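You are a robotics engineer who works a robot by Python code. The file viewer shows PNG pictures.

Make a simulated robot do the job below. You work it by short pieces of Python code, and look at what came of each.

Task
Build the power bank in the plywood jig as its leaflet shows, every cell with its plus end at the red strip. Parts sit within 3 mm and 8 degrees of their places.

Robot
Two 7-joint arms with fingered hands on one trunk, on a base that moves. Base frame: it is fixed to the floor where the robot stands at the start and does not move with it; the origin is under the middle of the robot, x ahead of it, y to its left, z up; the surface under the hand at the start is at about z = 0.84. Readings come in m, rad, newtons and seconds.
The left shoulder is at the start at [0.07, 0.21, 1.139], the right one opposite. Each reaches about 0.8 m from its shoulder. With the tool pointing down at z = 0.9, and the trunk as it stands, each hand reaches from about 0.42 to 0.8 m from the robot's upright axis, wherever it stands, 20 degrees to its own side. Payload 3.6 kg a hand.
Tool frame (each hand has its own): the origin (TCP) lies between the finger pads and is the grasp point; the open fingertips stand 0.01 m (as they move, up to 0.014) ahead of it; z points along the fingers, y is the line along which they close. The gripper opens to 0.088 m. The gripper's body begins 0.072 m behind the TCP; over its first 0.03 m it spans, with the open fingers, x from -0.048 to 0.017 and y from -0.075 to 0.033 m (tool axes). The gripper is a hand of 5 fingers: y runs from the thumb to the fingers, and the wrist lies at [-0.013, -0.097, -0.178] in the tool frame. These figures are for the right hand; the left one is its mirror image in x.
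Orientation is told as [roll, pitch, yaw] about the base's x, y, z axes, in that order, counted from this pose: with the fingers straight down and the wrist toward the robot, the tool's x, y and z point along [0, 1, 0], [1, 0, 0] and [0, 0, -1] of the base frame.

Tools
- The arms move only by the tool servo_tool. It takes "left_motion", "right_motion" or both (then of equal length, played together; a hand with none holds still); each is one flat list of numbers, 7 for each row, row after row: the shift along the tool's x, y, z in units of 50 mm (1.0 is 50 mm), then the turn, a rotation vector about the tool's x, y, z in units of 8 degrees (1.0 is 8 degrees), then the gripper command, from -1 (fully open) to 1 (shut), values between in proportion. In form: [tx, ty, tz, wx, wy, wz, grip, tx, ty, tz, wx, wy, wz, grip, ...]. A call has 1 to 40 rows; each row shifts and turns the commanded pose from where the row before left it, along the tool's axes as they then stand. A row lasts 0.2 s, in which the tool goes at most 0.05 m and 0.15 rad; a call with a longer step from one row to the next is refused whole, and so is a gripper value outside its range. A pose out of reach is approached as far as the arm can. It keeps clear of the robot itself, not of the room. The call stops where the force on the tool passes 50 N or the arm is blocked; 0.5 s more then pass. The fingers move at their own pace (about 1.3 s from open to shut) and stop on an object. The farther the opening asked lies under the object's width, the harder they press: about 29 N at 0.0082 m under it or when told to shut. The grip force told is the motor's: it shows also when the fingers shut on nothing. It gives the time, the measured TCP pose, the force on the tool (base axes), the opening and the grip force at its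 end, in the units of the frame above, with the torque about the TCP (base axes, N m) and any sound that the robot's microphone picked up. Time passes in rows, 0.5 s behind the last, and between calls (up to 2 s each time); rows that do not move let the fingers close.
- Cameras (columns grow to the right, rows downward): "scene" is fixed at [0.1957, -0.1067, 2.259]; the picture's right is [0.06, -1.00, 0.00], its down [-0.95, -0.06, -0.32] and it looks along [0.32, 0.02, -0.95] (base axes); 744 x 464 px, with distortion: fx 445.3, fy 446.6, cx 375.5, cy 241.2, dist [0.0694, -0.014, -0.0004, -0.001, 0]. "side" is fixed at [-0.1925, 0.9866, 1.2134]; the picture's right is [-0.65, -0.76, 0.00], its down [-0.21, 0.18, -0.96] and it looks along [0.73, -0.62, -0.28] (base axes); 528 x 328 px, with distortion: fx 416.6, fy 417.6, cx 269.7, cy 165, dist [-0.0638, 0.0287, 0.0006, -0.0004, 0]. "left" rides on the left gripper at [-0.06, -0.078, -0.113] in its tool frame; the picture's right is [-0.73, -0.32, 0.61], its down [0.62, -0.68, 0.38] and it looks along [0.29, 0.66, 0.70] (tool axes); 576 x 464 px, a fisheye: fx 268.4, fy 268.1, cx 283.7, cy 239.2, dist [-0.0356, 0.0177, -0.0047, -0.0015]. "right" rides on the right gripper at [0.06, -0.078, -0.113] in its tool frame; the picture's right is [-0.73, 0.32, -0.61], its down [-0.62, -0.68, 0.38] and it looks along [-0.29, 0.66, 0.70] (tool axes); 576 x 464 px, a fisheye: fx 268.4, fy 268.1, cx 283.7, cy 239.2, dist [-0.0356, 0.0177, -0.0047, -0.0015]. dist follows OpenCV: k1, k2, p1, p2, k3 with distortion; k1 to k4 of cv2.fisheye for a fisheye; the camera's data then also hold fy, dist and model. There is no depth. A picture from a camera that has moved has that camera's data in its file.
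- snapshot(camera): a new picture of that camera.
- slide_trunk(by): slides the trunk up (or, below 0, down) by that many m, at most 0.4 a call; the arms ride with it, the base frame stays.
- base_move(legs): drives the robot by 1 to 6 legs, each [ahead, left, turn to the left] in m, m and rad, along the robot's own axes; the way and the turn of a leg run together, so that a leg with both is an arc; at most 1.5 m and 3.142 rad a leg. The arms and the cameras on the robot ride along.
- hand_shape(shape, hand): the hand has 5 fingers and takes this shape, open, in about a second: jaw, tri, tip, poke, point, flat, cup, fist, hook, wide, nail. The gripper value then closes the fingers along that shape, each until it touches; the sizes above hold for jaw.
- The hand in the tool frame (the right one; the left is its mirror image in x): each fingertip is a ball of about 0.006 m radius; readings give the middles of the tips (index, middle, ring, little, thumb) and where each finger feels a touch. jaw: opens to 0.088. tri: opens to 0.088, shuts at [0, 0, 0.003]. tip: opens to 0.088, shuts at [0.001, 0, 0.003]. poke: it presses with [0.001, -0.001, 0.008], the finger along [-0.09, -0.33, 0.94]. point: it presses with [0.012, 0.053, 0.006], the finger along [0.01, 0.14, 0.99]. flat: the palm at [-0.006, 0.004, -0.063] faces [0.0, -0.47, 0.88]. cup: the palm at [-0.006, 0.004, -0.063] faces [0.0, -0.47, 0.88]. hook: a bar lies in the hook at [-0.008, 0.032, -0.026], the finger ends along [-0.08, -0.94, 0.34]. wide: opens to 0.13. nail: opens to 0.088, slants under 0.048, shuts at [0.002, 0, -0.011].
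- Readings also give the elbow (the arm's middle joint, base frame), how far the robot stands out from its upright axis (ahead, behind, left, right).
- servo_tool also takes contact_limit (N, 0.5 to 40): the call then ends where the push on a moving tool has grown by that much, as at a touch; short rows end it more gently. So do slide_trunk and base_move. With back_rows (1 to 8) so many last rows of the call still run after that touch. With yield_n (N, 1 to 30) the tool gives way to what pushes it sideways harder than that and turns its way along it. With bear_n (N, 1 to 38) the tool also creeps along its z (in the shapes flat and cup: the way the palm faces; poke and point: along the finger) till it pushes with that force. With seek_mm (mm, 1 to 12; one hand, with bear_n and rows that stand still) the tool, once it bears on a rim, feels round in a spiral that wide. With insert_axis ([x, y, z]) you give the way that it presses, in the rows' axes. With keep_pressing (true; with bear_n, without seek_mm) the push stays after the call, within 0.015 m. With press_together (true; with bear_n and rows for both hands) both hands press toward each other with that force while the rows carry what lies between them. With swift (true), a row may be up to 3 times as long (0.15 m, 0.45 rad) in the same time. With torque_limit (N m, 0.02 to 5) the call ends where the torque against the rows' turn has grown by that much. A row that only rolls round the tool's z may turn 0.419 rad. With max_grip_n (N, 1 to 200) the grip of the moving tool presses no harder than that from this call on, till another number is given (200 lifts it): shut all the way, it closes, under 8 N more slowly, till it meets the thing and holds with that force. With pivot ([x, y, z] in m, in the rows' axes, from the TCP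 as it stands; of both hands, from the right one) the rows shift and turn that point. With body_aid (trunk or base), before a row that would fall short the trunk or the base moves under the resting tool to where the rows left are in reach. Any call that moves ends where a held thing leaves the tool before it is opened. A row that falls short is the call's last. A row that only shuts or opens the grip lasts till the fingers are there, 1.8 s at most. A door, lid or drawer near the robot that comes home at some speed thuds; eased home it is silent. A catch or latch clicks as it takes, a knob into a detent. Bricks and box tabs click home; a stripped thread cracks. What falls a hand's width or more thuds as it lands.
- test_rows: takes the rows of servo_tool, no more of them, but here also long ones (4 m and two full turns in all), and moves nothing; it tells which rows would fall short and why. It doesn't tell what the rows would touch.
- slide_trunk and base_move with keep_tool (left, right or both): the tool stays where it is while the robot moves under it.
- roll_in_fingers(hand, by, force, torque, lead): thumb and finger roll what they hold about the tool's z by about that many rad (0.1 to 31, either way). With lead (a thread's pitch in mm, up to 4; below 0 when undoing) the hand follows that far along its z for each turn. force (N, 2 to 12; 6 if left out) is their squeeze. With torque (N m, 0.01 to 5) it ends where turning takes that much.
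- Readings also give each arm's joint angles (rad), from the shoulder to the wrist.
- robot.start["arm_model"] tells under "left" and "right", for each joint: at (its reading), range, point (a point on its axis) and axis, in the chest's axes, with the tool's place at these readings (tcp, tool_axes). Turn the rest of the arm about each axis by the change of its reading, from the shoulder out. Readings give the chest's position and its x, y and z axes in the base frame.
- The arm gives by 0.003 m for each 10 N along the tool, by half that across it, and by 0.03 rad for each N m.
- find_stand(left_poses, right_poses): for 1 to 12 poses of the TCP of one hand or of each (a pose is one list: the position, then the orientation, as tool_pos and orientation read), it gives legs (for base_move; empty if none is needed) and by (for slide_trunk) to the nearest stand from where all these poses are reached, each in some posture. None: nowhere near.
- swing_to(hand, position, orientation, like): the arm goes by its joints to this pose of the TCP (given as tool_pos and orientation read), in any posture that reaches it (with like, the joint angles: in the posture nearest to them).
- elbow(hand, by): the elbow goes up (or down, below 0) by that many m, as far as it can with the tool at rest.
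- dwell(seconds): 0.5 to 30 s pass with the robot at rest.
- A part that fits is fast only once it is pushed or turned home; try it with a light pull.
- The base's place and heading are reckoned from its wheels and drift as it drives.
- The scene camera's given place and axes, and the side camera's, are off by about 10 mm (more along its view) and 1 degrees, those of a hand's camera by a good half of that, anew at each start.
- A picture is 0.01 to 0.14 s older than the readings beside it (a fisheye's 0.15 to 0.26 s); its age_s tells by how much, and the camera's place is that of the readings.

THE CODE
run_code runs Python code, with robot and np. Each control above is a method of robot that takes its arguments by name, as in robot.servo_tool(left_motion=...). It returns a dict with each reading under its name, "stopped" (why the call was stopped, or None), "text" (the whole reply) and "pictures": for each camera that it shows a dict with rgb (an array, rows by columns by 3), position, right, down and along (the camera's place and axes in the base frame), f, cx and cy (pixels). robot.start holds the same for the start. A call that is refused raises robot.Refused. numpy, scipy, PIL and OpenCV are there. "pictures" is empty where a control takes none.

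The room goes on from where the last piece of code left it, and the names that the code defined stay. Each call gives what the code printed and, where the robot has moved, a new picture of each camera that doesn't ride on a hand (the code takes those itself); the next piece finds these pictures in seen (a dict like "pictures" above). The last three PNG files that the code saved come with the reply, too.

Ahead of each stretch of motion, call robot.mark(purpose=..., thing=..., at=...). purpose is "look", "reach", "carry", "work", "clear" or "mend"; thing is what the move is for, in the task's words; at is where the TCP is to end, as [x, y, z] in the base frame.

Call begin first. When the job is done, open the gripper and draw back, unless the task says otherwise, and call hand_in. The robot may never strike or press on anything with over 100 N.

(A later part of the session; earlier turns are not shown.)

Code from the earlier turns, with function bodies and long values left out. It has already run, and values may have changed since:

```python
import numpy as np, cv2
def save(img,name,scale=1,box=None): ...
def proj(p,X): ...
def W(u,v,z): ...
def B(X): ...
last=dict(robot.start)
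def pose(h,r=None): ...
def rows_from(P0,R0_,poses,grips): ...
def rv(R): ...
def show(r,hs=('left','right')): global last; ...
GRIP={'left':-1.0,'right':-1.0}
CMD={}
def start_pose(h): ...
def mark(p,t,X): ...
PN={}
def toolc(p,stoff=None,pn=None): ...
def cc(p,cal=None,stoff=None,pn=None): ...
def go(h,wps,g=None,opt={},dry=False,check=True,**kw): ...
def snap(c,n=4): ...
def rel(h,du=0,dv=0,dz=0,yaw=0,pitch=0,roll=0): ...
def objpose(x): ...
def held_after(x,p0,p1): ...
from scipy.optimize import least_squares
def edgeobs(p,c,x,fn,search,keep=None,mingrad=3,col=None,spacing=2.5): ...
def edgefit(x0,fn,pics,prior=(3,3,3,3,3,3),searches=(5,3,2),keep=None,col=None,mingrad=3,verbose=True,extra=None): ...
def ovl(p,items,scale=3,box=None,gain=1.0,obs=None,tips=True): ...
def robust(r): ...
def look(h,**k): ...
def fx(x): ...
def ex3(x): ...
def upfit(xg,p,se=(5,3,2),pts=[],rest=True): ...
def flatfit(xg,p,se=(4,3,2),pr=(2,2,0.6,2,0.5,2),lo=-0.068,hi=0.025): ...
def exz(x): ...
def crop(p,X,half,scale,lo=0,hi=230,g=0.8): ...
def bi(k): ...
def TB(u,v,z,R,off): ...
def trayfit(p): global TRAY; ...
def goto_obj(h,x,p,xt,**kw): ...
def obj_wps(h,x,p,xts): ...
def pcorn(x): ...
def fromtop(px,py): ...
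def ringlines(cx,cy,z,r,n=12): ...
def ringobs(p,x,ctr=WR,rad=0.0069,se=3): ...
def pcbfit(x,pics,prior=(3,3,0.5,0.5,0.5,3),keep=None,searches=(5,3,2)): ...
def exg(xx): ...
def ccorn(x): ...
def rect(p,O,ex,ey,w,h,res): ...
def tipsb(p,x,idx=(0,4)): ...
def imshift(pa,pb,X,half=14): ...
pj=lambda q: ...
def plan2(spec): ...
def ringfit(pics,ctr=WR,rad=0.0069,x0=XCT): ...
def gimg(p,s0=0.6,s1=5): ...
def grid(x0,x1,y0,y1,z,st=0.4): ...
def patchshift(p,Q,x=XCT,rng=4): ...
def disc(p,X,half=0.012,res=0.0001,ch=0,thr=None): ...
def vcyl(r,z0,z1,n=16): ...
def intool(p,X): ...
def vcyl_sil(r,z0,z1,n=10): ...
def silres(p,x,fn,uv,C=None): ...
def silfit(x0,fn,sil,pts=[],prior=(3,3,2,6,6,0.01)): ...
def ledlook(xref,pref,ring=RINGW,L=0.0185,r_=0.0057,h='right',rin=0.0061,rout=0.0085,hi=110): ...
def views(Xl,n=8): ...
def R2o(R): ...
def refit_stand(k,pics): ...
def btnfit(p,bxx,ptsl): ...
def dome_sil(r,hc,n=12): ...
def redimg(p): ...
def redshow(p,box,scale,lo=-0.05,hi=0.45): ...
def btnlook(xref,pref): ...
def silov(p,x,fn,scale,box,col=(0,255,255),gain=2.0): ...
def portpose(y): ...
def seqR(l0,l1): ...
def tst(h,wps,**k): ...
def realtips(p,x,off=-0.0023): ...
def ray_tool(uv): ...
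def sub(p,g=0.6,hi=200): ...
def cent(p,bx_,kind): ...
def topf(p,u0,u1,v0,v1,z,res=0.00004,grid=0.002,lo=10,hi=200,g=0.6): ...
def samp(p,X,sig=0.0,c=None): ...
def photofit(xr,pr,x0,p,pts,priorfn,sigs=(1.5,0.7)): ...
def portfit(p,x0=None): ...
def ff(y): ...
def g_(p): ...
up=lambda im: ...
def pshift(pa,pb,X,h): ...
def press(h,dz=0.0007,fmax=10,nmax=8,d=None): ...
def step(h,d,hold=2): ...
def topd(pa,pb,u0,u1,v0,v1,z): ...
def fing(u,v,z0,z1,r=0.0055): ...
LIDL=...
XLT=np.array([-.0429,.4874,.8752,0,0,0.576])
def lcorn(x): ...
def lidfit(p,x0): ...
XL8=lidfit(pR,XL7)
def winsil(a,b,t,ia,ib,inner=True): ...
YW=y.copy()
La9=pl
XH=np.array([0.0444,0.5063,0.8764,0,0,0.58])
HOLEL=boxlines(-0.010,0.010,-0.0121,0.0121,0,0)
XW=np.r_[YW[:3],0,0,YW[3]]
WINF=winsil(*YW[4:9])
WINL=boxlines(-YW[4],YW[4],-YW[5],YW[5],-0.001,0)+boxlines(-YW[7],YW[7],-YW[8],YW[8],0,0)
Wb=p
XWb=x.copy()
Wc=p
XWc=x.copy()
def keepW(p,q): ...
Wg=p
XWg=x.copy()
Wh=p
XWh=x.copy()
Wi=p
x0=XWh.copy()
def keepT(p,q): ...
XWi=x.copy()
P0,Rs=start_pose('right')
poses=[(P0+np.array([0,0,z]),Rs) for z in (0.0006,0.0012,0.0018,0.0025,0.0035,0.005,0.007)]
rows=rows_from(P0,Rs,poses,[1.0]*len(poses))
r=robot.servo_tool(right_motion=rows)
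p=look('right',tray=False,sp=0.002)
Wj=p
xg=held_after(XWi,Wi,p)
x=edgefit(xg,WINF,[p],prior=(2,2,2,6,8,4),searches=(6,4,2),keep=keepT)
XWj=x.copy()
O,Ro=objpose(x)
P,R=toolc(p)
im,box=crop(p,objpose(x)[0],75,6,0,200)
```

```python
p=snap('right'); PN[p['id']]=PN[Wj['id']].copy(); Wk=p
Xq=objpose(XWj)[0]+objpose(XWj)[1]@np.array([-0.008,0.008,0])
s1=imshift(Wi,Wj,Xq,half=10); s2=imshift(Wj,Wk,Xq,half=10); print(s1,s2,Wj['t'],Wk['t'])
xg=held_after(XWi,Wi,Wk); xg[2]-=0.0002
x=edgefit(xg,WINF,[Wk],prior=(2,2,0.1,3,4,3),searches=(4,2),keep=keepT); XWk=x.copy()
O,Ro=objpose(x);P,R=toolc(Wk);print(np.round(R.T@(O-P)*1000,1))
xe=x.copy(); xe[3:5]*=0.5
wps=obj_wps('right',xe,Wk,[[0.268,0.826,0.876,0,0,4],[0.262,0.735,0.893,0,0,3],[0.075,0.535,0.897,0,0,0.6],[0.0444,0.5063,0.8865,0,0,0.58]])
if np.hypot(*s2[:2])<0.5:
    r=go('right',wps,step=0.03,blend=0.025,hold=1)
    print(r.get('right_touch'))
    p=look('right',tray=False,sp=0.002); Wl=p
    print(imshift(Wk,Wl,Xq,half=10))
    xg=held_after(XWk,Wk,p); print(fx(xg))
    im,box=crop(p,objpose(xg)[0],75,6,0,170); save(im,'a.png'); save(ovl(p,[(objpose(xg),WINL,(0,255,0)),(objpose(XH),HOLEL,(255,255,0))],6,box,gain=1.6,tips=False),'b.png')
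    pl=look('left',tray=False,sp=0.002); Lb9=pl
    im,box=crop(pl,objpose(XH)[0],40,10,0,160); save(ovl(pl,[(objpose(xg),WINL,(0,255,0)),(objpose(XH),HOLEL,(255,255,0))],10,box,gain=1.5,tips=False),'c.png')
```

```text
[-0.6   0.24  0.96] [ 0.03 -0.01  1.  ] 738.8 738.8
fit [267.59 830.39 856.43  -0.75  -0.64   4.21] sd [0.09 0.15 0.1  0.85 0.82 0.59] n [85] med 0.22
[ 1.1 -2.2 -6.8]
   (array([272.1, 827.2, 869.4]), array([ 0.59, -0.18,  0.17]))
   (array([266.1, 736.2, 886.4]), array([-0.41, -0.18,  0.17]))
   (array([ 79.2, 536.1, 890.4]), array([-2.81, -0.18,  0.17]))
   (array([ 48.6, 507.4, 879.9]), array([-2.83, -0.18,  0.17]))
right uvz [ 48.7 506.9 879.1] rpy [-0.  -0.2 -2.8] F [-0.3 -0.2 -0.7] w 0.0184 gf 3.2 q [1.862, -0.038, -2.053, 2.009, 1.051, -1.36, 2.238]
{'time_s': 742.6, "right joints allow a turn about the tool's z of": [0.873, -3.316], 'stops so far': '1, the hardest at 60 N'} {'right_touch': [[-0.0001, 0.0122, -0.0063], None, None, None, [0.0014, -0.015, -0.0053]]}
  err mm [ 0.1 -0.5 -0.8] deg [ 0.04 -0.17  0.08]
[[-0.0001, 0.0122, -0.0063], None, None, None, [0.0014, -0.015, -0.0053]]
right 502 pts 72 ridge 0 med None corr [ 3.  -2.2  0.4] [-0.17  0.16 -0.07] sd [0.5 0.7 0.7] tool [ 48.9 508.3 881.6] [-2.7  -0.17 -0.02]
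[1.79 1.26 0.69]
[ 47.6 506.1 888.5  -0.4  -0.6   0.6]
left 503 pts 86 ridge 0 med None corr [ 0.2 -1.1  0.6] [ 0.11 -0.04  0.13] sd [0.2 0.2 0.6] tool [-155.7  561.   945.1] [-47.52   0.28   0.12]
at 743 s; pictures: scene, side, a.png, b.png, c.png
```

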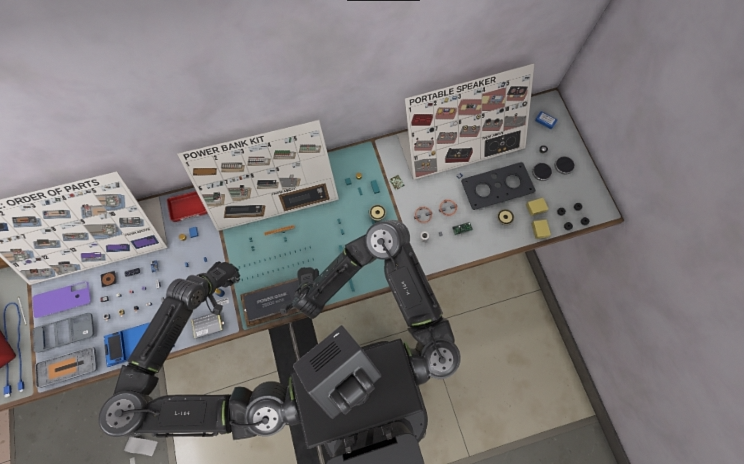

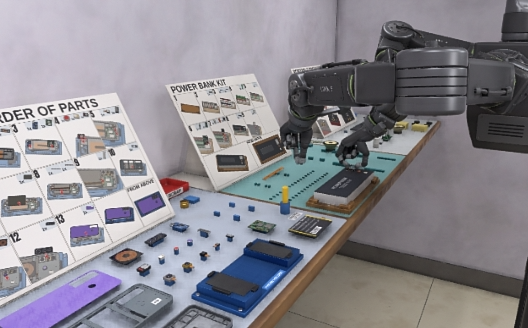

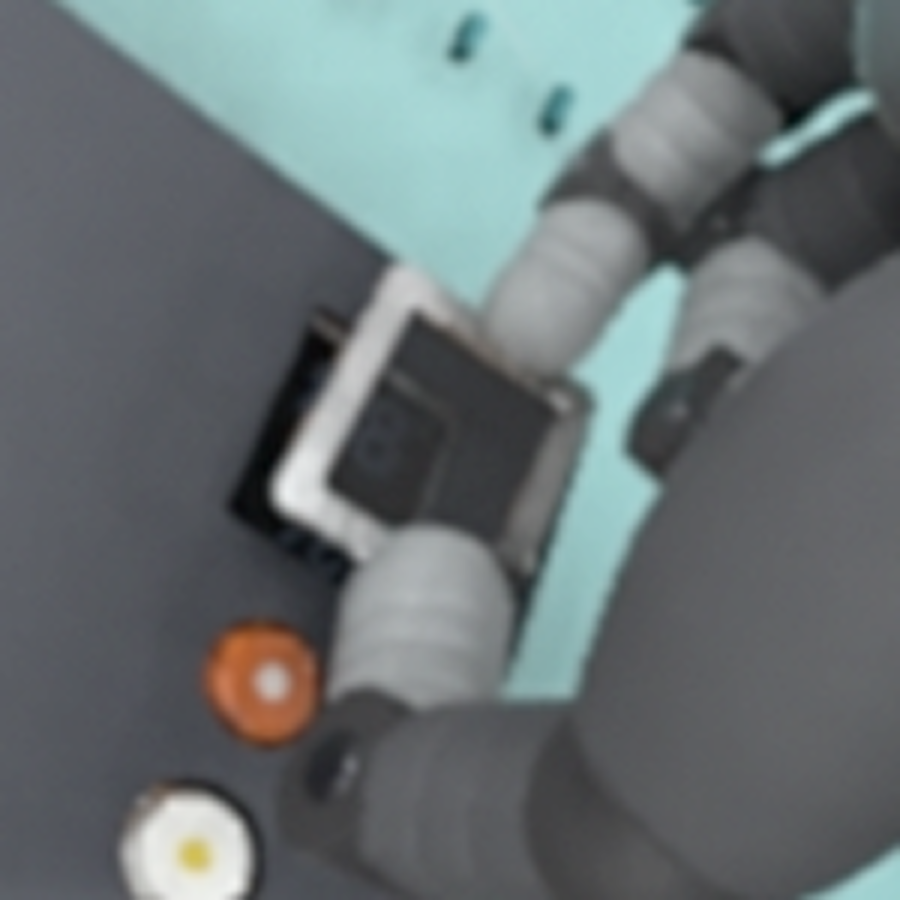

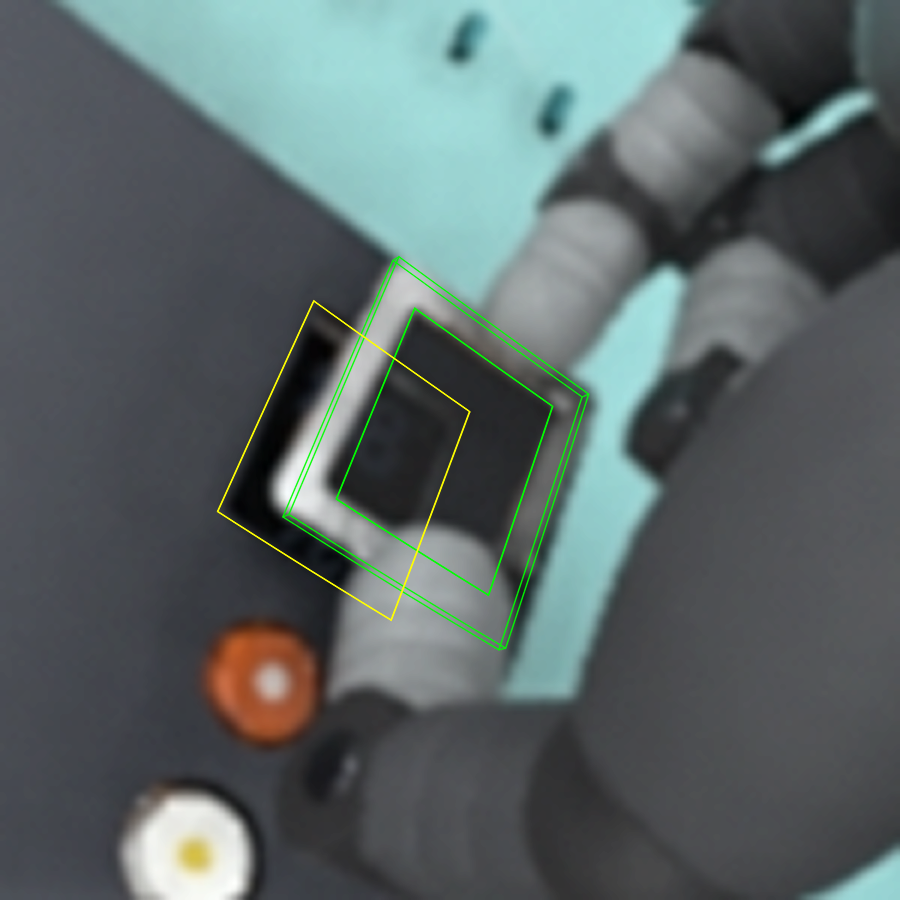

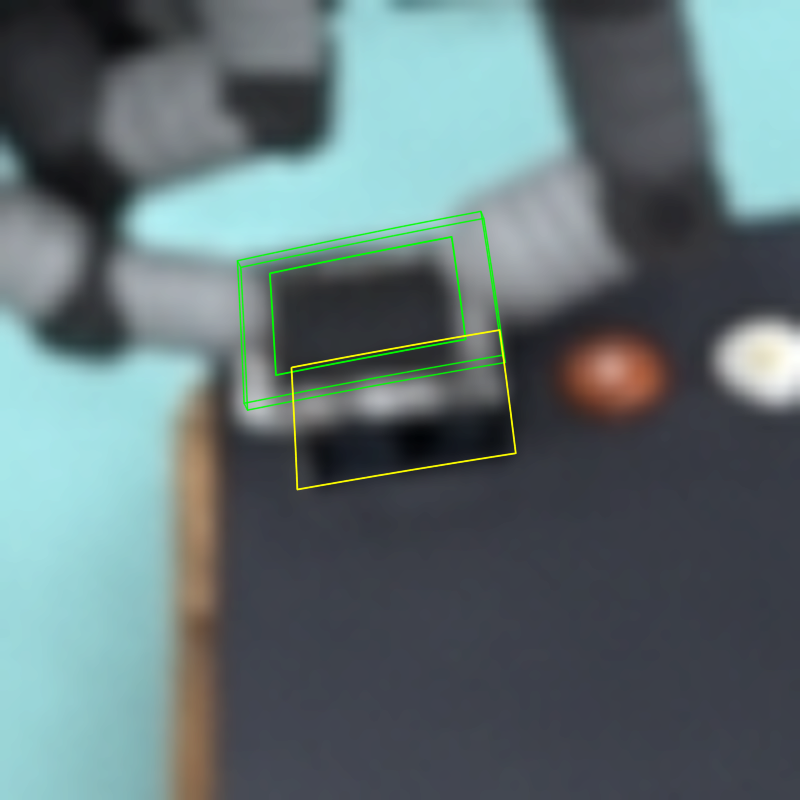

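```python
print(fx(XLT),fx(XL8)); print(LIDL[:16])
save(ovl(Wl,[(objpose(XL8),LIDL,(0,255,0))],2.5,gain=1.4,tips=False),'a.png')
im,box=crop(Wl,objpose(XH)[0]+W(0,0,0.006),48,10,0,120,0.6); print(box); save(im,'b.png')
im,box=crop(Lb9,objpose(XH)[0]+W(0,0,0.006),26,16,20,150,0.8); print(box); save(im,'c.png')
```

```text
[-42.9 487.4 875.2   0.    0.    0.6] [-42.2 487.5 876.6  -0.1   0.2   0.8]
[((-0.1108, -0.0397, 0), (0.1108, -0.0397, 0)), ((-0.1108, -0.0397, -0.0014), (0.1108, -0.0397, -0.0014)), ((-0.1108, -0.0397, -0.0014), (-0.1108, -0.0397, 0)), ((0.1108, -0.0397, 0), (0.1108, 0.0397, 0)), ((0.1108, -0.0397, -0.0014), (0.1108, 0.0397, -0.0014)), ((0.1108, -0.0397, -0.0014), (0.1108, -0.0397, 0)), ((0.1108, 0.0397, 0), (-0.1108, 0.0397, 0)), ((0.1108, 0.0397, -0.0014), (-0.1108, 0.0397, -0.0014)), ((0.1108, 0.0397, -0.0014), (0.1108, 0.0397, 0)), ((-0.1108, 0.0397, 0), (-0.1108, -0.0397, 0)), ((-0.1108, 0.0397, -0.0014), (-0.1108, -0.0397, -0.0014)), ((-0.1108, 0.0397, -0.0014), (-0.1108, 0.0397, 0)), ((0.0774, 0.0057, 0), (0.0975, 0.0057, 0)), ((0.0774, 0.0057, 0), (0.0975, 0.0057, 0)), ((0.0774, 0.0057, 0), (0.0774, 0.0057, 0)), ((0.0975, 0.0057, 0), (0.0975, 0.0299, 0))]
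(np.int64(213), np.int64(243), np.int64(309), np.int64(339))
(np.int64(387), np.int64(78), np.int64(439), np.int64(130))
at 743 s; pictures: a.png, b.png, c.png
```

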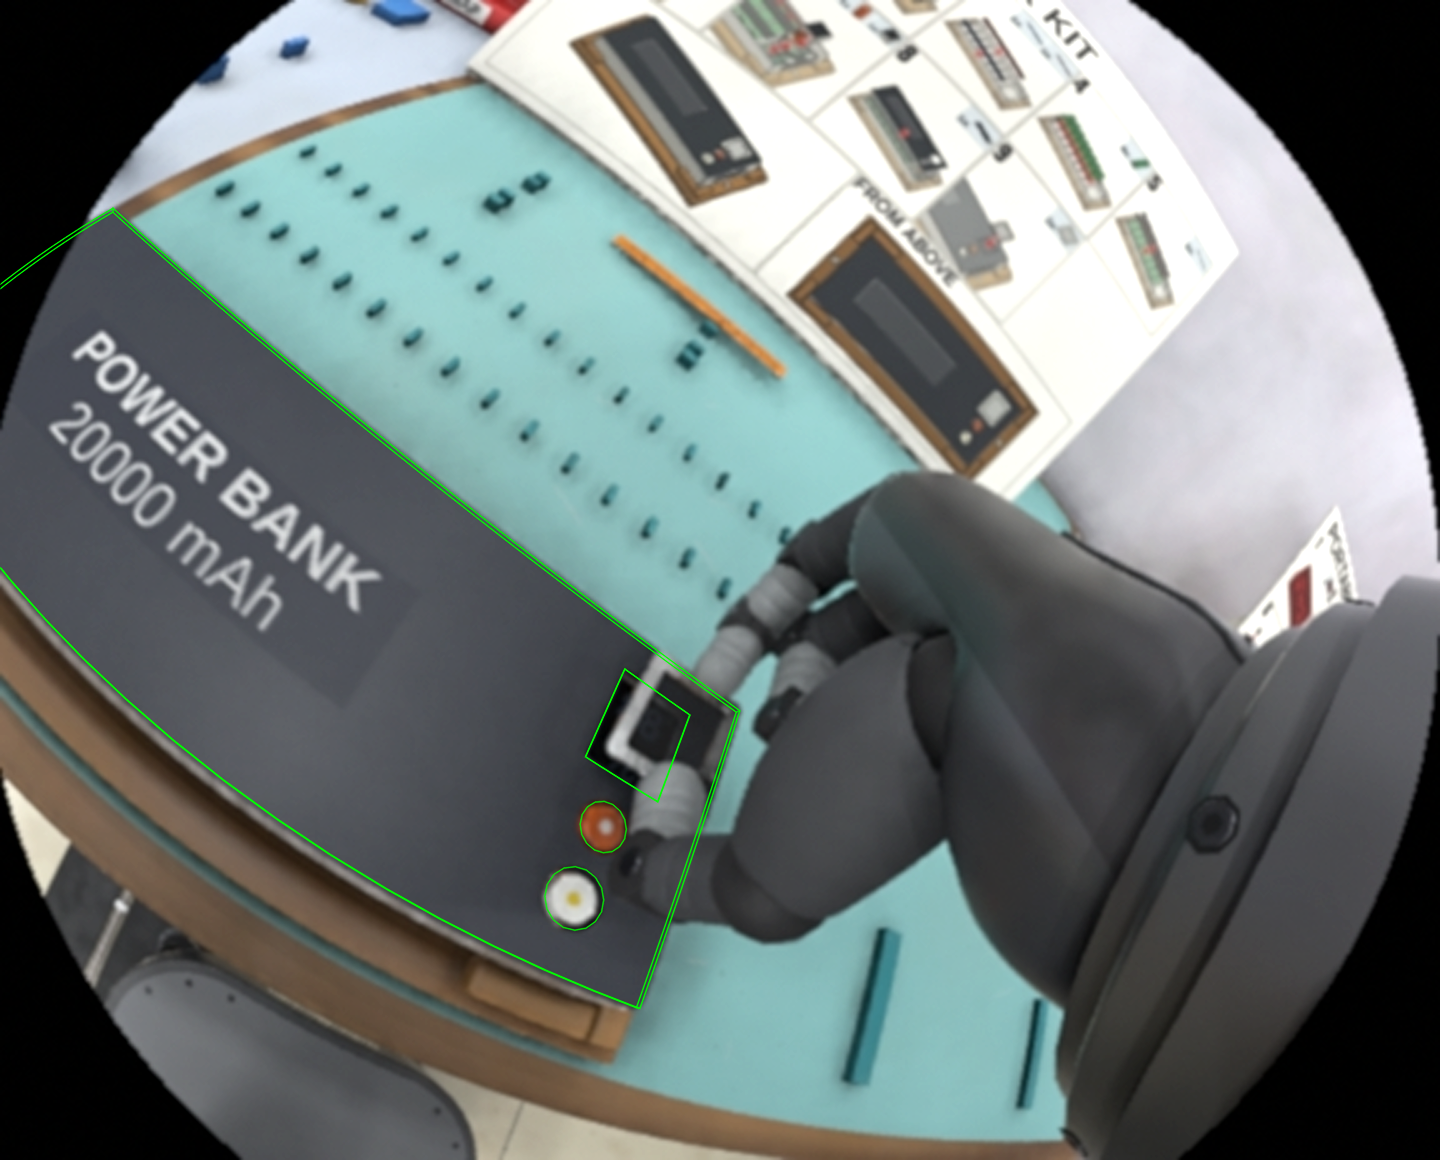

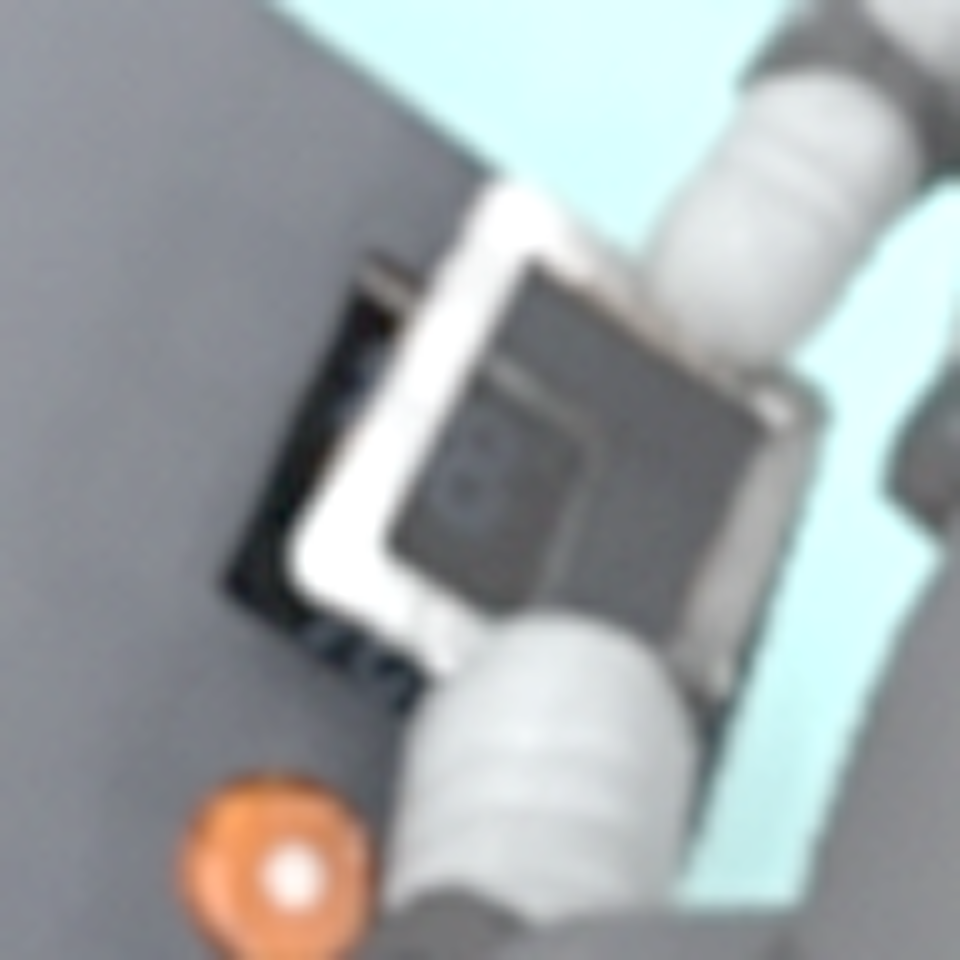

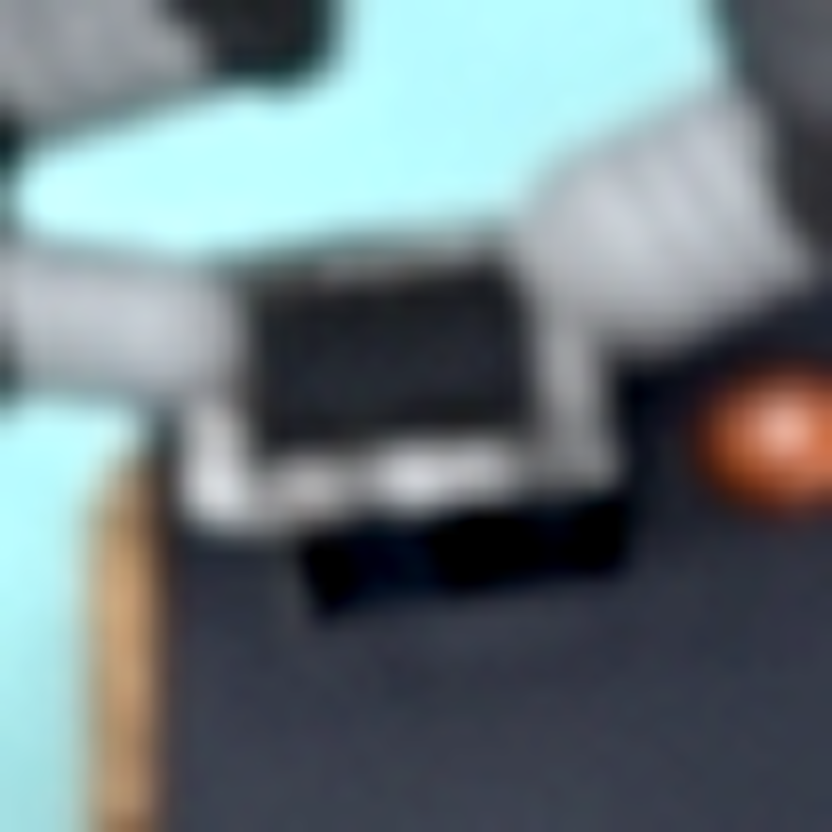

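```python
XLf=np.array([-0.0422,0.4875,0.8765,0,0,0.65])
A=np.array
def seg(a,b): return (A([a[0],a[1],0.]),A([b[0],b[1],0.]))
HX0,HX1,HY0,HY1=0.0774,0.0975,0.0057,0.0299
def regist(p,edges,se=(3,2),sp=0.002,sr=0.004,keep=None,wl=0.5):
    pn=PN[p['id']].copy(); scv=np.array([sp]*3+[sr]*3)
    ro=p.get('robs') or []
    X=np.array([o[0]['X'] for o in ro]); UV=np.array([o[1] for o in ro])
    O,R=objpose(XLf)
    for s_ in se:
        ob=edgeobs(p,cc(p,pn=pn),XLf,lambda c:edges,s_,keep,2,None)
        q=O+np.array([o[0] for o in ob])@R.T;uv=np.array([o[1] for o in ob]);nn=np.array([o[2] for o in ob])
        wt=np.array([1.0 if (0.07<o[0][0]<0.1 and abs(o[0][1])<0.033) else 0.35 for o in ob])
        def f(y):
            c=cc(p,pn=y*scv); e=list(robust(np.sum((proj(c,q)-uv)*nn,1)/0.3)*wt)
            if len(X): e+=list(robust((proj(c,X)-UV).ravel()/0.35)*wl)
            return np.array(e+list(y))
        s=least_squares(f,pn/scv); pn=s.x*scv
    res=np.sum((proj(cc(p,pn=pn),q)-uv)*nn,1)
    print(p['id'],'dPN',np.round(B(pn[:3]-PN[p['id']][:3])*1000,1),np.round(np.degrees(pn[3:]-PN[p['id']][3:]),2),'n',len(ob),'res',np.round(np.median(np.abs(res)),2),'hole res',np.round(res[wt==1],1))
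    PN[p['id']]=pn; return ob
ER=[seg((-0.06,0.0397),(0.085,0.0397)),seg((0.1108,-0.038),(0.1108,-0.024)),seg((HX0,HY0),(HX0,HY1-0.003)),seg((HX0,HY0),(HX0+0.012,HY0))]
obR=regist(Wl,ER)
EL=[seg((0.1108,-0.038),(0.1108,0.038)),seg((-0.08,0.0397),(0.03,0.0397)),seg((HX0,HY0),(HX0,HY1-0.003)),seg((HX0,HY0),(HX1,HY0))]
obL=regist(La9,EL); PN[Lb9['id']]=PN[La9['id']].copy()
O,R=objpose(XLf); XHf=np.r_[B(O+R@A([(HX0+HX1)/2,(HY0+HY1)/2,0])),0,0,XLf[5]]; print(fx(XHf))
im,box=crop(Wl,objpose(XH)[0],70,7); save(ovl(Wl,[(objpose(XLf),LIDL,(0,255,0))],7,box,gain=1.6,tips=False,obs=obR),'a.png')
im,box=crop(La9,objpose(XH)[0],40,10); save(ovl(La9,[(objpose(XLf),LIDL,(0,255,0))],10,box,gain=1.6,tips=False,obs=obL),'b.png')
```

```text
502 dPN [ 0.2  0.1 -0.6] [ 0.05 -0.08  0.04] n 118 res 0.05 hole res [ 0.  -0.  -0.  -0.1 -0.   0.1  0.2  0.2 -0.  -0.1 -0.1  0.1  0.5  0.3  0.4 -0.3  0.  -0.3 -0.7]
492 dPN [ 0.1 -0.1  1.1] [-0.03  0.17  0.01] n 78 res 0.06 hole res [ 0.2  0.5 -0.  -0.3  0.5 -0.2 -0.1  0.   1.4]
[ 45.  506.3 876.5   0.    0.    0.6]
at 743 s; pictures: a.png, b.png
```

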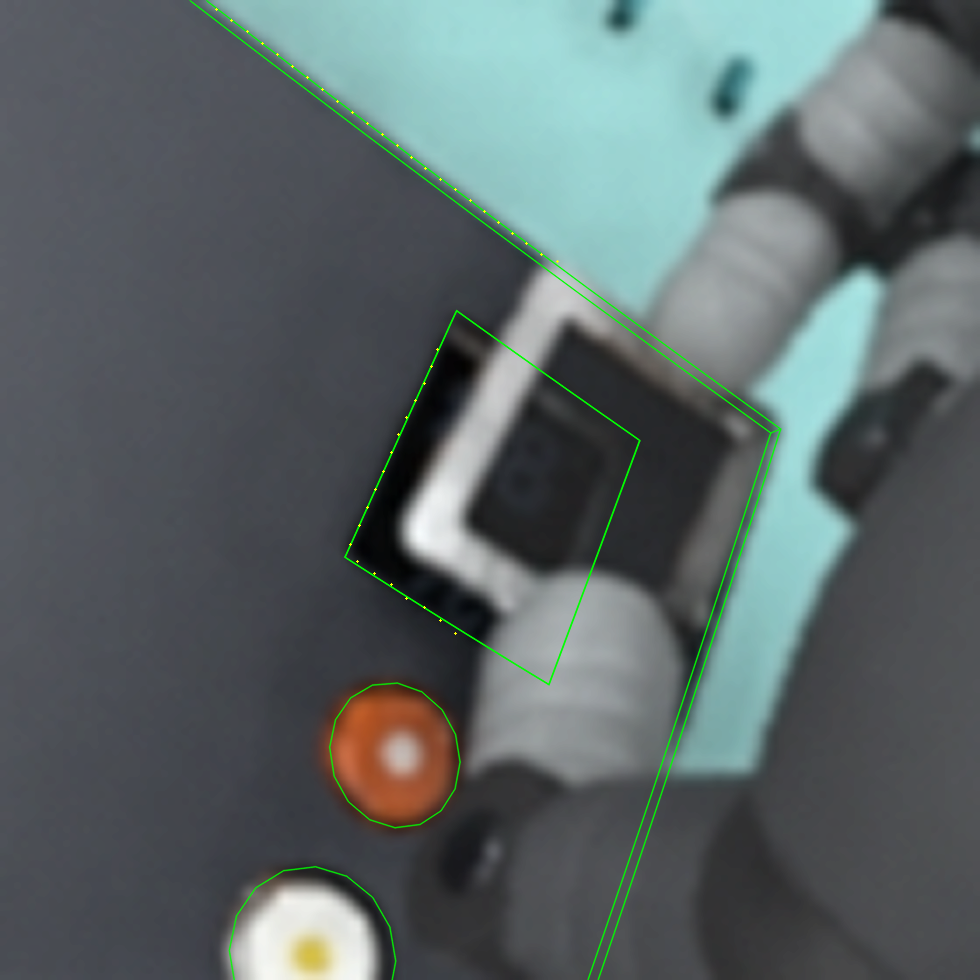

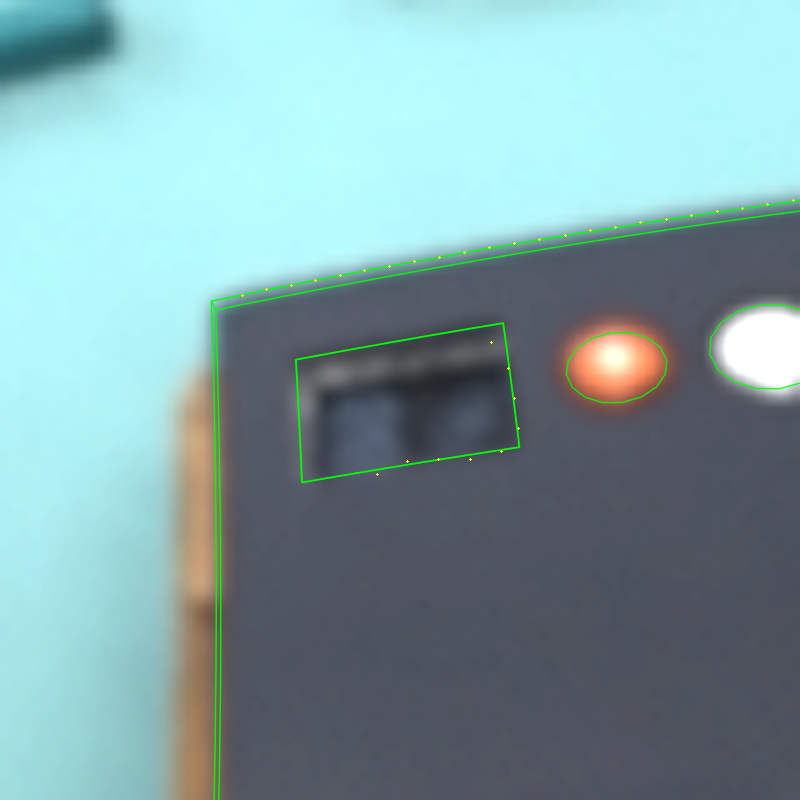

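```python
a_,b_,t_,ia_,ib_=YW[4:9]
def keepB(p,q):
    inner=abs(q[0])<ia_+1e-5 and abs(q[1])<ib_+1e-5
    if p['cam']=='right':
        if q[1]<-0.008 and q[0]>-0.003: return False          # behind the thumb
        if not inner and q[1]>b_-1e-5: return False          # back edge, by the index
        if not inner and q[0]>a_-1e-5: return False
        return True
    else:
        if inner: return True
        if q[0]<-a_+1e-5: return True
        return abs(q[1])>b_-1e-5 and q[0]<-0.004
def winfit(x0,pr,pl,zprior=None,prior=(2,2,1.5,4,6,5),searches=(3,2,1.5)):
    ex=None
    if zprior is not None:
        P,R=toolc(pr); ex=lambda xx:[((R.T@(objpose(xx)[0]-P))[2]-zprior[0])/zprior[1]]
    x=edgefit(x0,WINF,[q for q in (pr,pl) if q is not None],prior=prior,searches=searches,keep=keepB,extra=ex)
    P,R=toolc(pr);print(' in tool',np.round(R.T@(objpose(x)[0]-P)*1000,1),' vs hole',np.round((x-XHf)*[1e3,1e3,1e3,1,1,1],2))
    return x
def winshow(x,pr,pl):
    OB=edgefit.OB
    im,box=crop(pr,objpose(x)[0]+W(0,0,-0.003),48,9); a=ovl(pr,[(objpose(x),WINL,(0,255,0)),(objpose(XHf),HOLEL,(255,0,255))],9,box,gain=1.5,tips=False,obs=OB[0]);save(a,'a.png')
    if pl is not None:
        im,box=crop(pl,objpose(x)[0]+W(0,0,-0.003),26,16); save(ovl(pl,[(objpose(x),WINL,(0,255,0)),(objpose(XHf),HOLEL,(255,0,255))],16,box,gain=1.5,tips=False,obs=OB[1]),'b.png')
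xg=held_after(XWk,Wk,Wl); xg[5]-=4.5; xg[2]-=0.0005
XWl=winfit(xg,Wl,Lb9); winshow(XWl,Wl,Lb9)
```

```text
fit [ 47.62 506.86 887.01  -0.5   -8.56  -4.24] sd [0.21 0.26 0.41 1.   1.39 0.6 ] n [61, 30] med 0.19
 in tool [ 1.4 -1.6 -6. ]  vs hole [ 2.58  0.57 10.51 -0.5  -8.56 -4.89]
at 743 s; pictures: a.png, b.png
```

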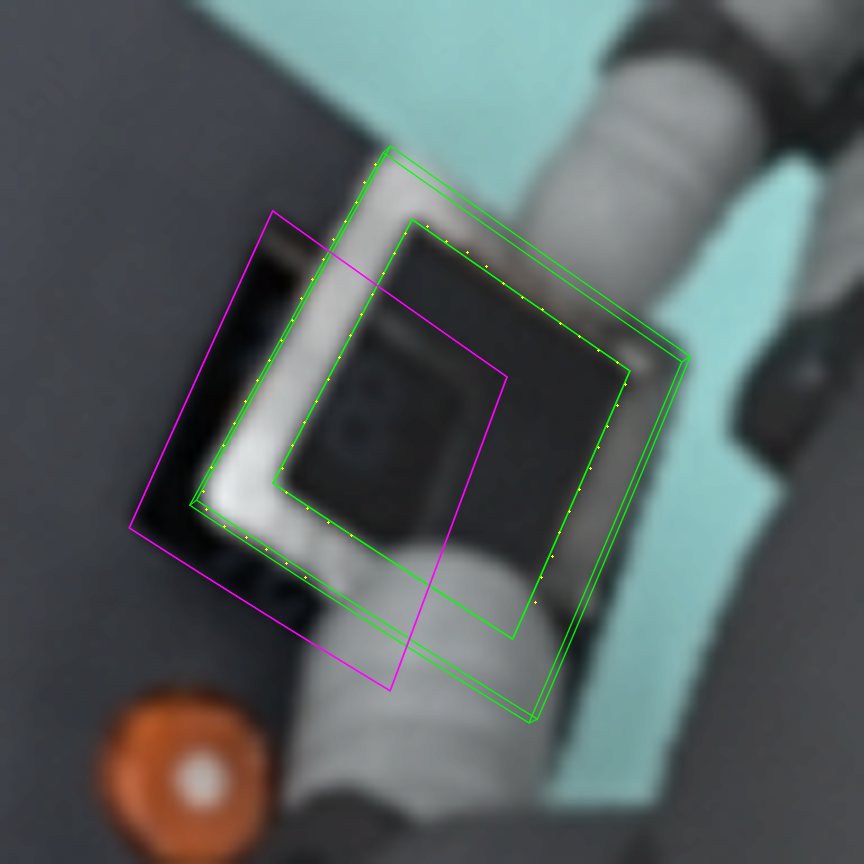

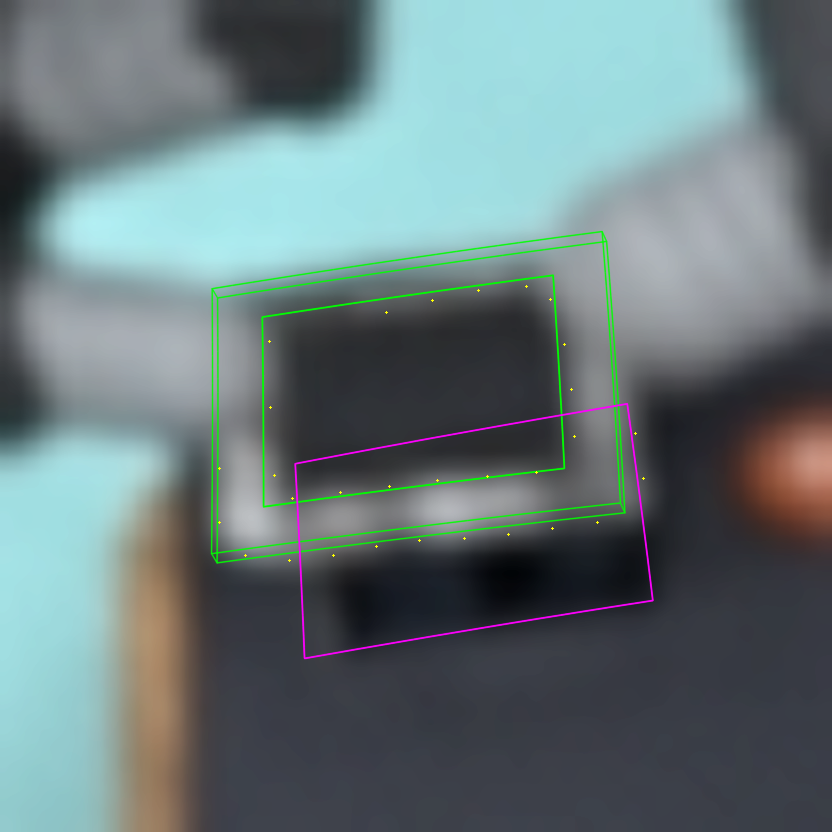

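```python
p=snap('right'); PN[p['id']]=PN[Wl['id']].copy(); Wm=p
x=winfit(XWl,Wm,Lb9); XWm=x.copy(); print(Wm['t'],last.get('right_touch'))
xe=XWm.copy(); xe[1]-=0.0002
wps=obj_wps('right',xe,Wm,[np.r_[XHf[:2],0.8812,0,-0.5,0.65]])
r=go('right',wps,step=0.003,nmin=4,hold=1)
print(r.get('right_touch'))
p=look('right',tray=False,sp=0.002); Wn=p
ER2=[seg((-0.06,0.0397),(0.075,0.0397)),seg((0.1108,-0.038),(0.1108,-0.024))]
pl=snap('left'); PN[pl['id']]=PN[La9['id']].copy(); Lc9=pl
xg=held_after(XWm,Wm,p); print(fx(xg))
im,box=crop(p,objpose(XH)[0],90,5); save(ovl(p,[(objpose(XLf),LIDL,(0,255,0)),(objpose(xg),WINL,(255,255,0))],5,box,gain=1.5,tips=False),'a.png')
im,box=crop(pl,objpose(XH)[0],30,14); save(ovl(pl,[(objpose(XLf),LIDL,(0,255,0)),(objpose(xg),WINL,(255,255,0))],14,box,gain=1.5,tips=False),'b.png')
```

```text
fit [ 47.63 506.88 886.99  -0.65  -9.13  -4.27] sd [0.21 0.26 0.41 1.01 1.4  0.6 ] n [61, 31] med 0.19
 in tool [ 1.4 -1.6 -5.9]  vs hole [ 2.59  0.59 10.49 -0.65 -9.13 -4.92]
742.6 [[-0.0001, 0.0122, -0.0063], None, None, None, [0.0014, -0.015, -0.0053]]
   (array([ 45.1, 506.7, 873.2]), array([ 2.12, -1.1 ,  8.61]))
right uvz [ 45.  506.9 873.3] rpy [ 9.1 -1.   1.7] F [ 0.3 -1.1  0.3] w 0.0184 gf 3.1 q [1.838, 0.047, -2.1, 2.094, 0.841, -1.236, 2.33]
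{'time_s': 744.5, "right joints allow a turn about the tool's z of": [1.396, -4.014], 'stops so far': '1, the hardest at 60 N'} {'right_touch': [[0.0002, 0.012, -0.0058], None, None, None, [0.0008, -0.0145, -0.006]]}
  err mm [-0.1  0.2  0.1] deg [-0.15  0.5  -0.45]
[[0.0002, 0.012, -0.0058], None, None, None, [0.0008, -0.0145, -0.006]]
right 505 pts 87 ridge 0 med None corr [ 1.6 -0.9 -0.3] [-0.01  0.04  0.07] sd [0.3 0.4 0.4] tool [ 43.5 506.2 874.6] [ 1.97 -1.04  9.14]
[ 43.1 504.5 880.7  -0.1   0.    0.4]
at 745 s; pictures: scene, side, a.png, b.png
```

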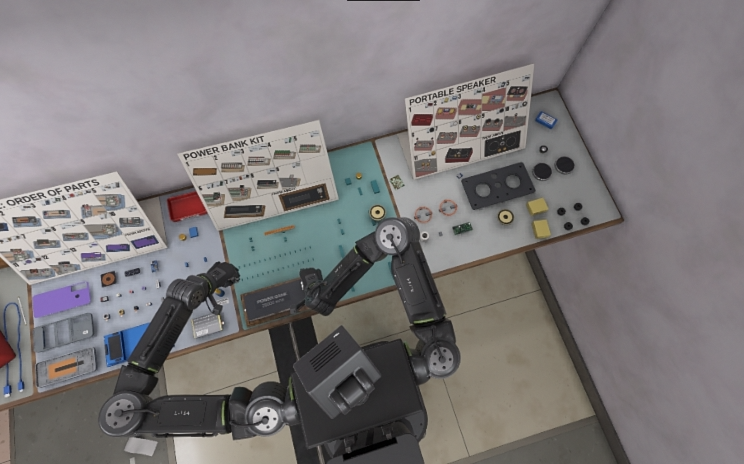

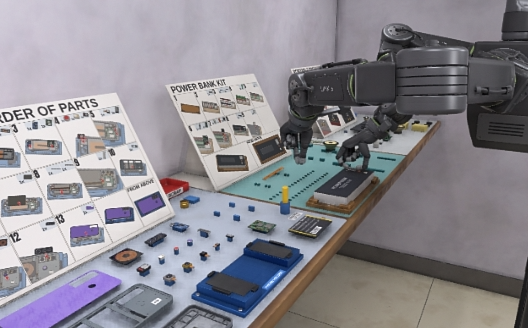

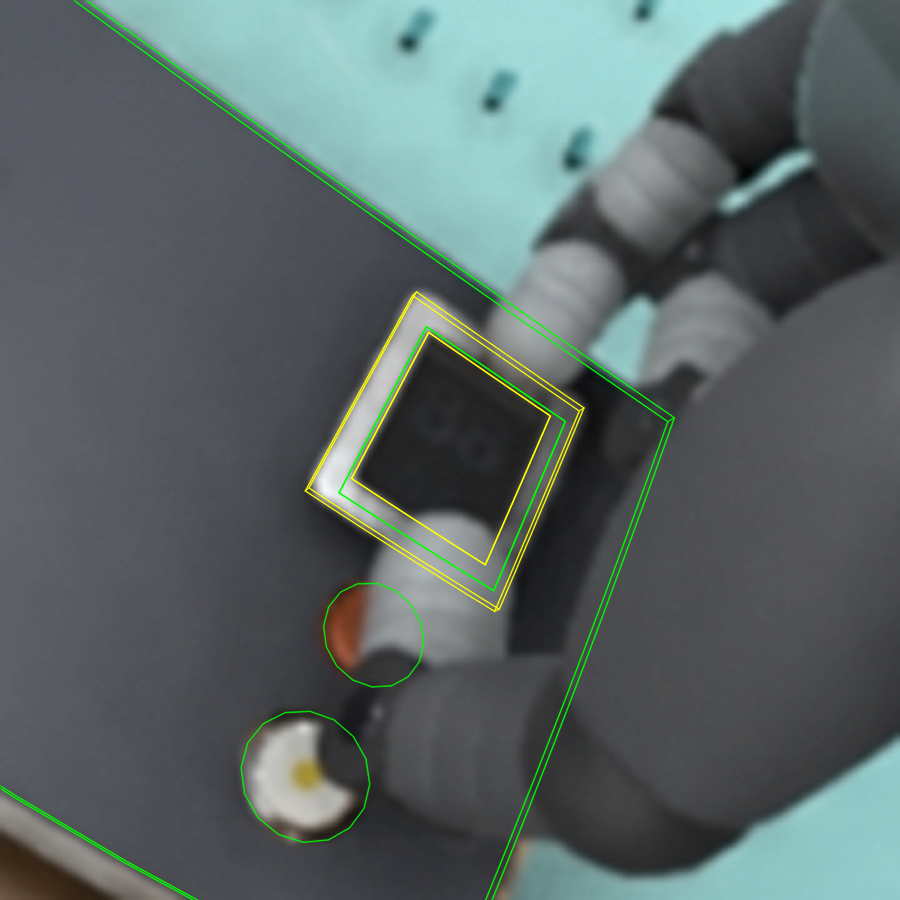

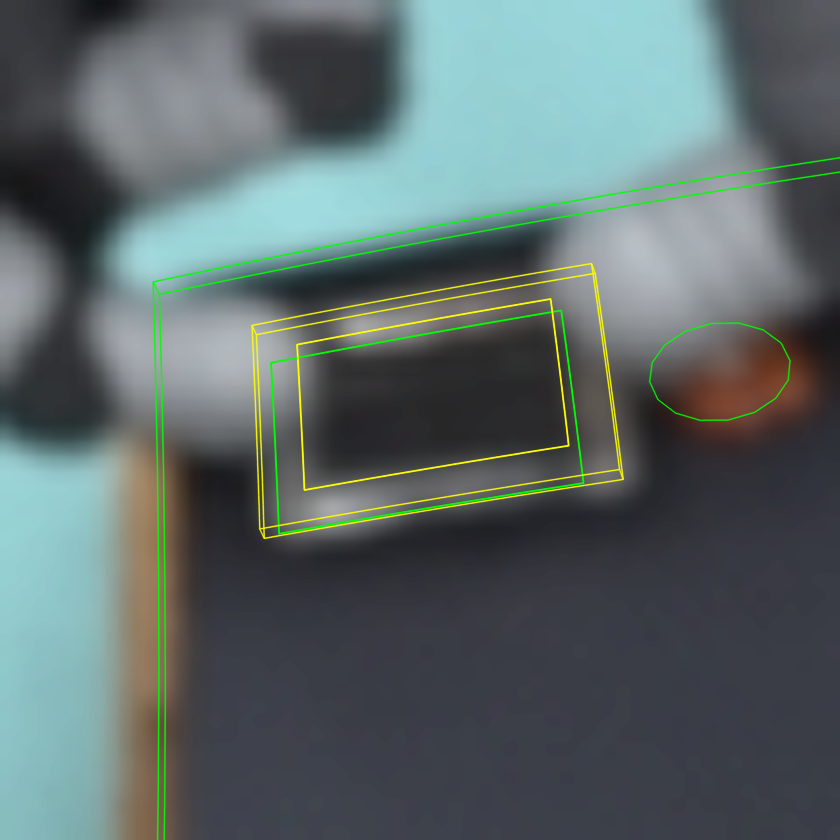

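```python
def camsame(pref,p):
    # the left hand has not moved: give p the camera pose of pref, then correct by image alignment
    P0,R0_=toolc(pref); PN[p['id']]=np.zeros(6); P1,R1_=toolc(p)
    s=least_squares(lambda n:np.r_[(toolc(p,pn=n)[0]-P0)*1e3,rv(toolc(p,pn=n)[1]@R0_.T)*100],np.zeros(6),x_scale=1e-3); PN[p['id']]=s.x
    sh=[imshift(pref,p,X,half=10) for X in (W(0.02,0.53,0.866),W(0.066,0.449,0.8765),W(-0.02,0.49,0.8765))]
    print('left shift',sh)
camsame(La9,Lb9); camsame(La9,Lc9)
XWm=winfit(XWm,Wm,Lb9)
def ringseg(cx,cy,r,a0,a1,n): 
    a=np.radians(np.linspace(a0,a1,n+1)); return [seg((cx+r*np.cos(a[k]),cy+r*np.sin(a[k])),(cx+r*np.cos(a[k+1]),cy+r*np.sin(a[k+1]))) for k in range(n)]
print([l for l in LIDL[24:]][:2],len(LIDL))
im,box=crop(Wn,objpose(XH)[0],130,3.5,0,200); save(ovl(Wn,[(objpose(XLf),LIDL,(0,255,0))],3.5,box,gain=1.5,tips=False),'a.png')
im,box=crop(Lc9,objpose(XH)[0],40,10); save(ovl(Lc9,[(objpose(XLf),LIDL,(0,255,0))],10,box,gain=1.5,tips=False),'b.png')
```

```text
left shift [array([-0.45, -1.09,  0.99]), array([-0.32, -0.79,  1.  ]), array([-0.21, -0.93,  0.99])]
left shift [array([-0.44, -1.23,  0.99]), array([-0.36, -0.54,  0.99]), array([-0.19, -0.66,  0.99])]
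fit [ 47.12 506.27 888.16  -0.99  -7.12  -4.24] sd [0.21 0.26 0.4  0.96 1.26 0.59] n [60, 29] med 0.14
 in tool [ 1.9 -2.2 -7.1]  vs hole [ 2.07 -0.02 11.66 -0.99 -7.12 -4.89]
[((np.float64(0.09419999999999999), np.float64(-0.0232), 0), (np.float64(0.09368999286782562), np.float64(-0.020636021003153898), 0)), ((np.float64(0.09368999286782562), np.float64(-0.020636021003153898), 0), (np.float64(0.09223761543394986), np.float64(-0.01846238456605013), 0))] 56
at 745 s; pictures: a.png, b.png
```

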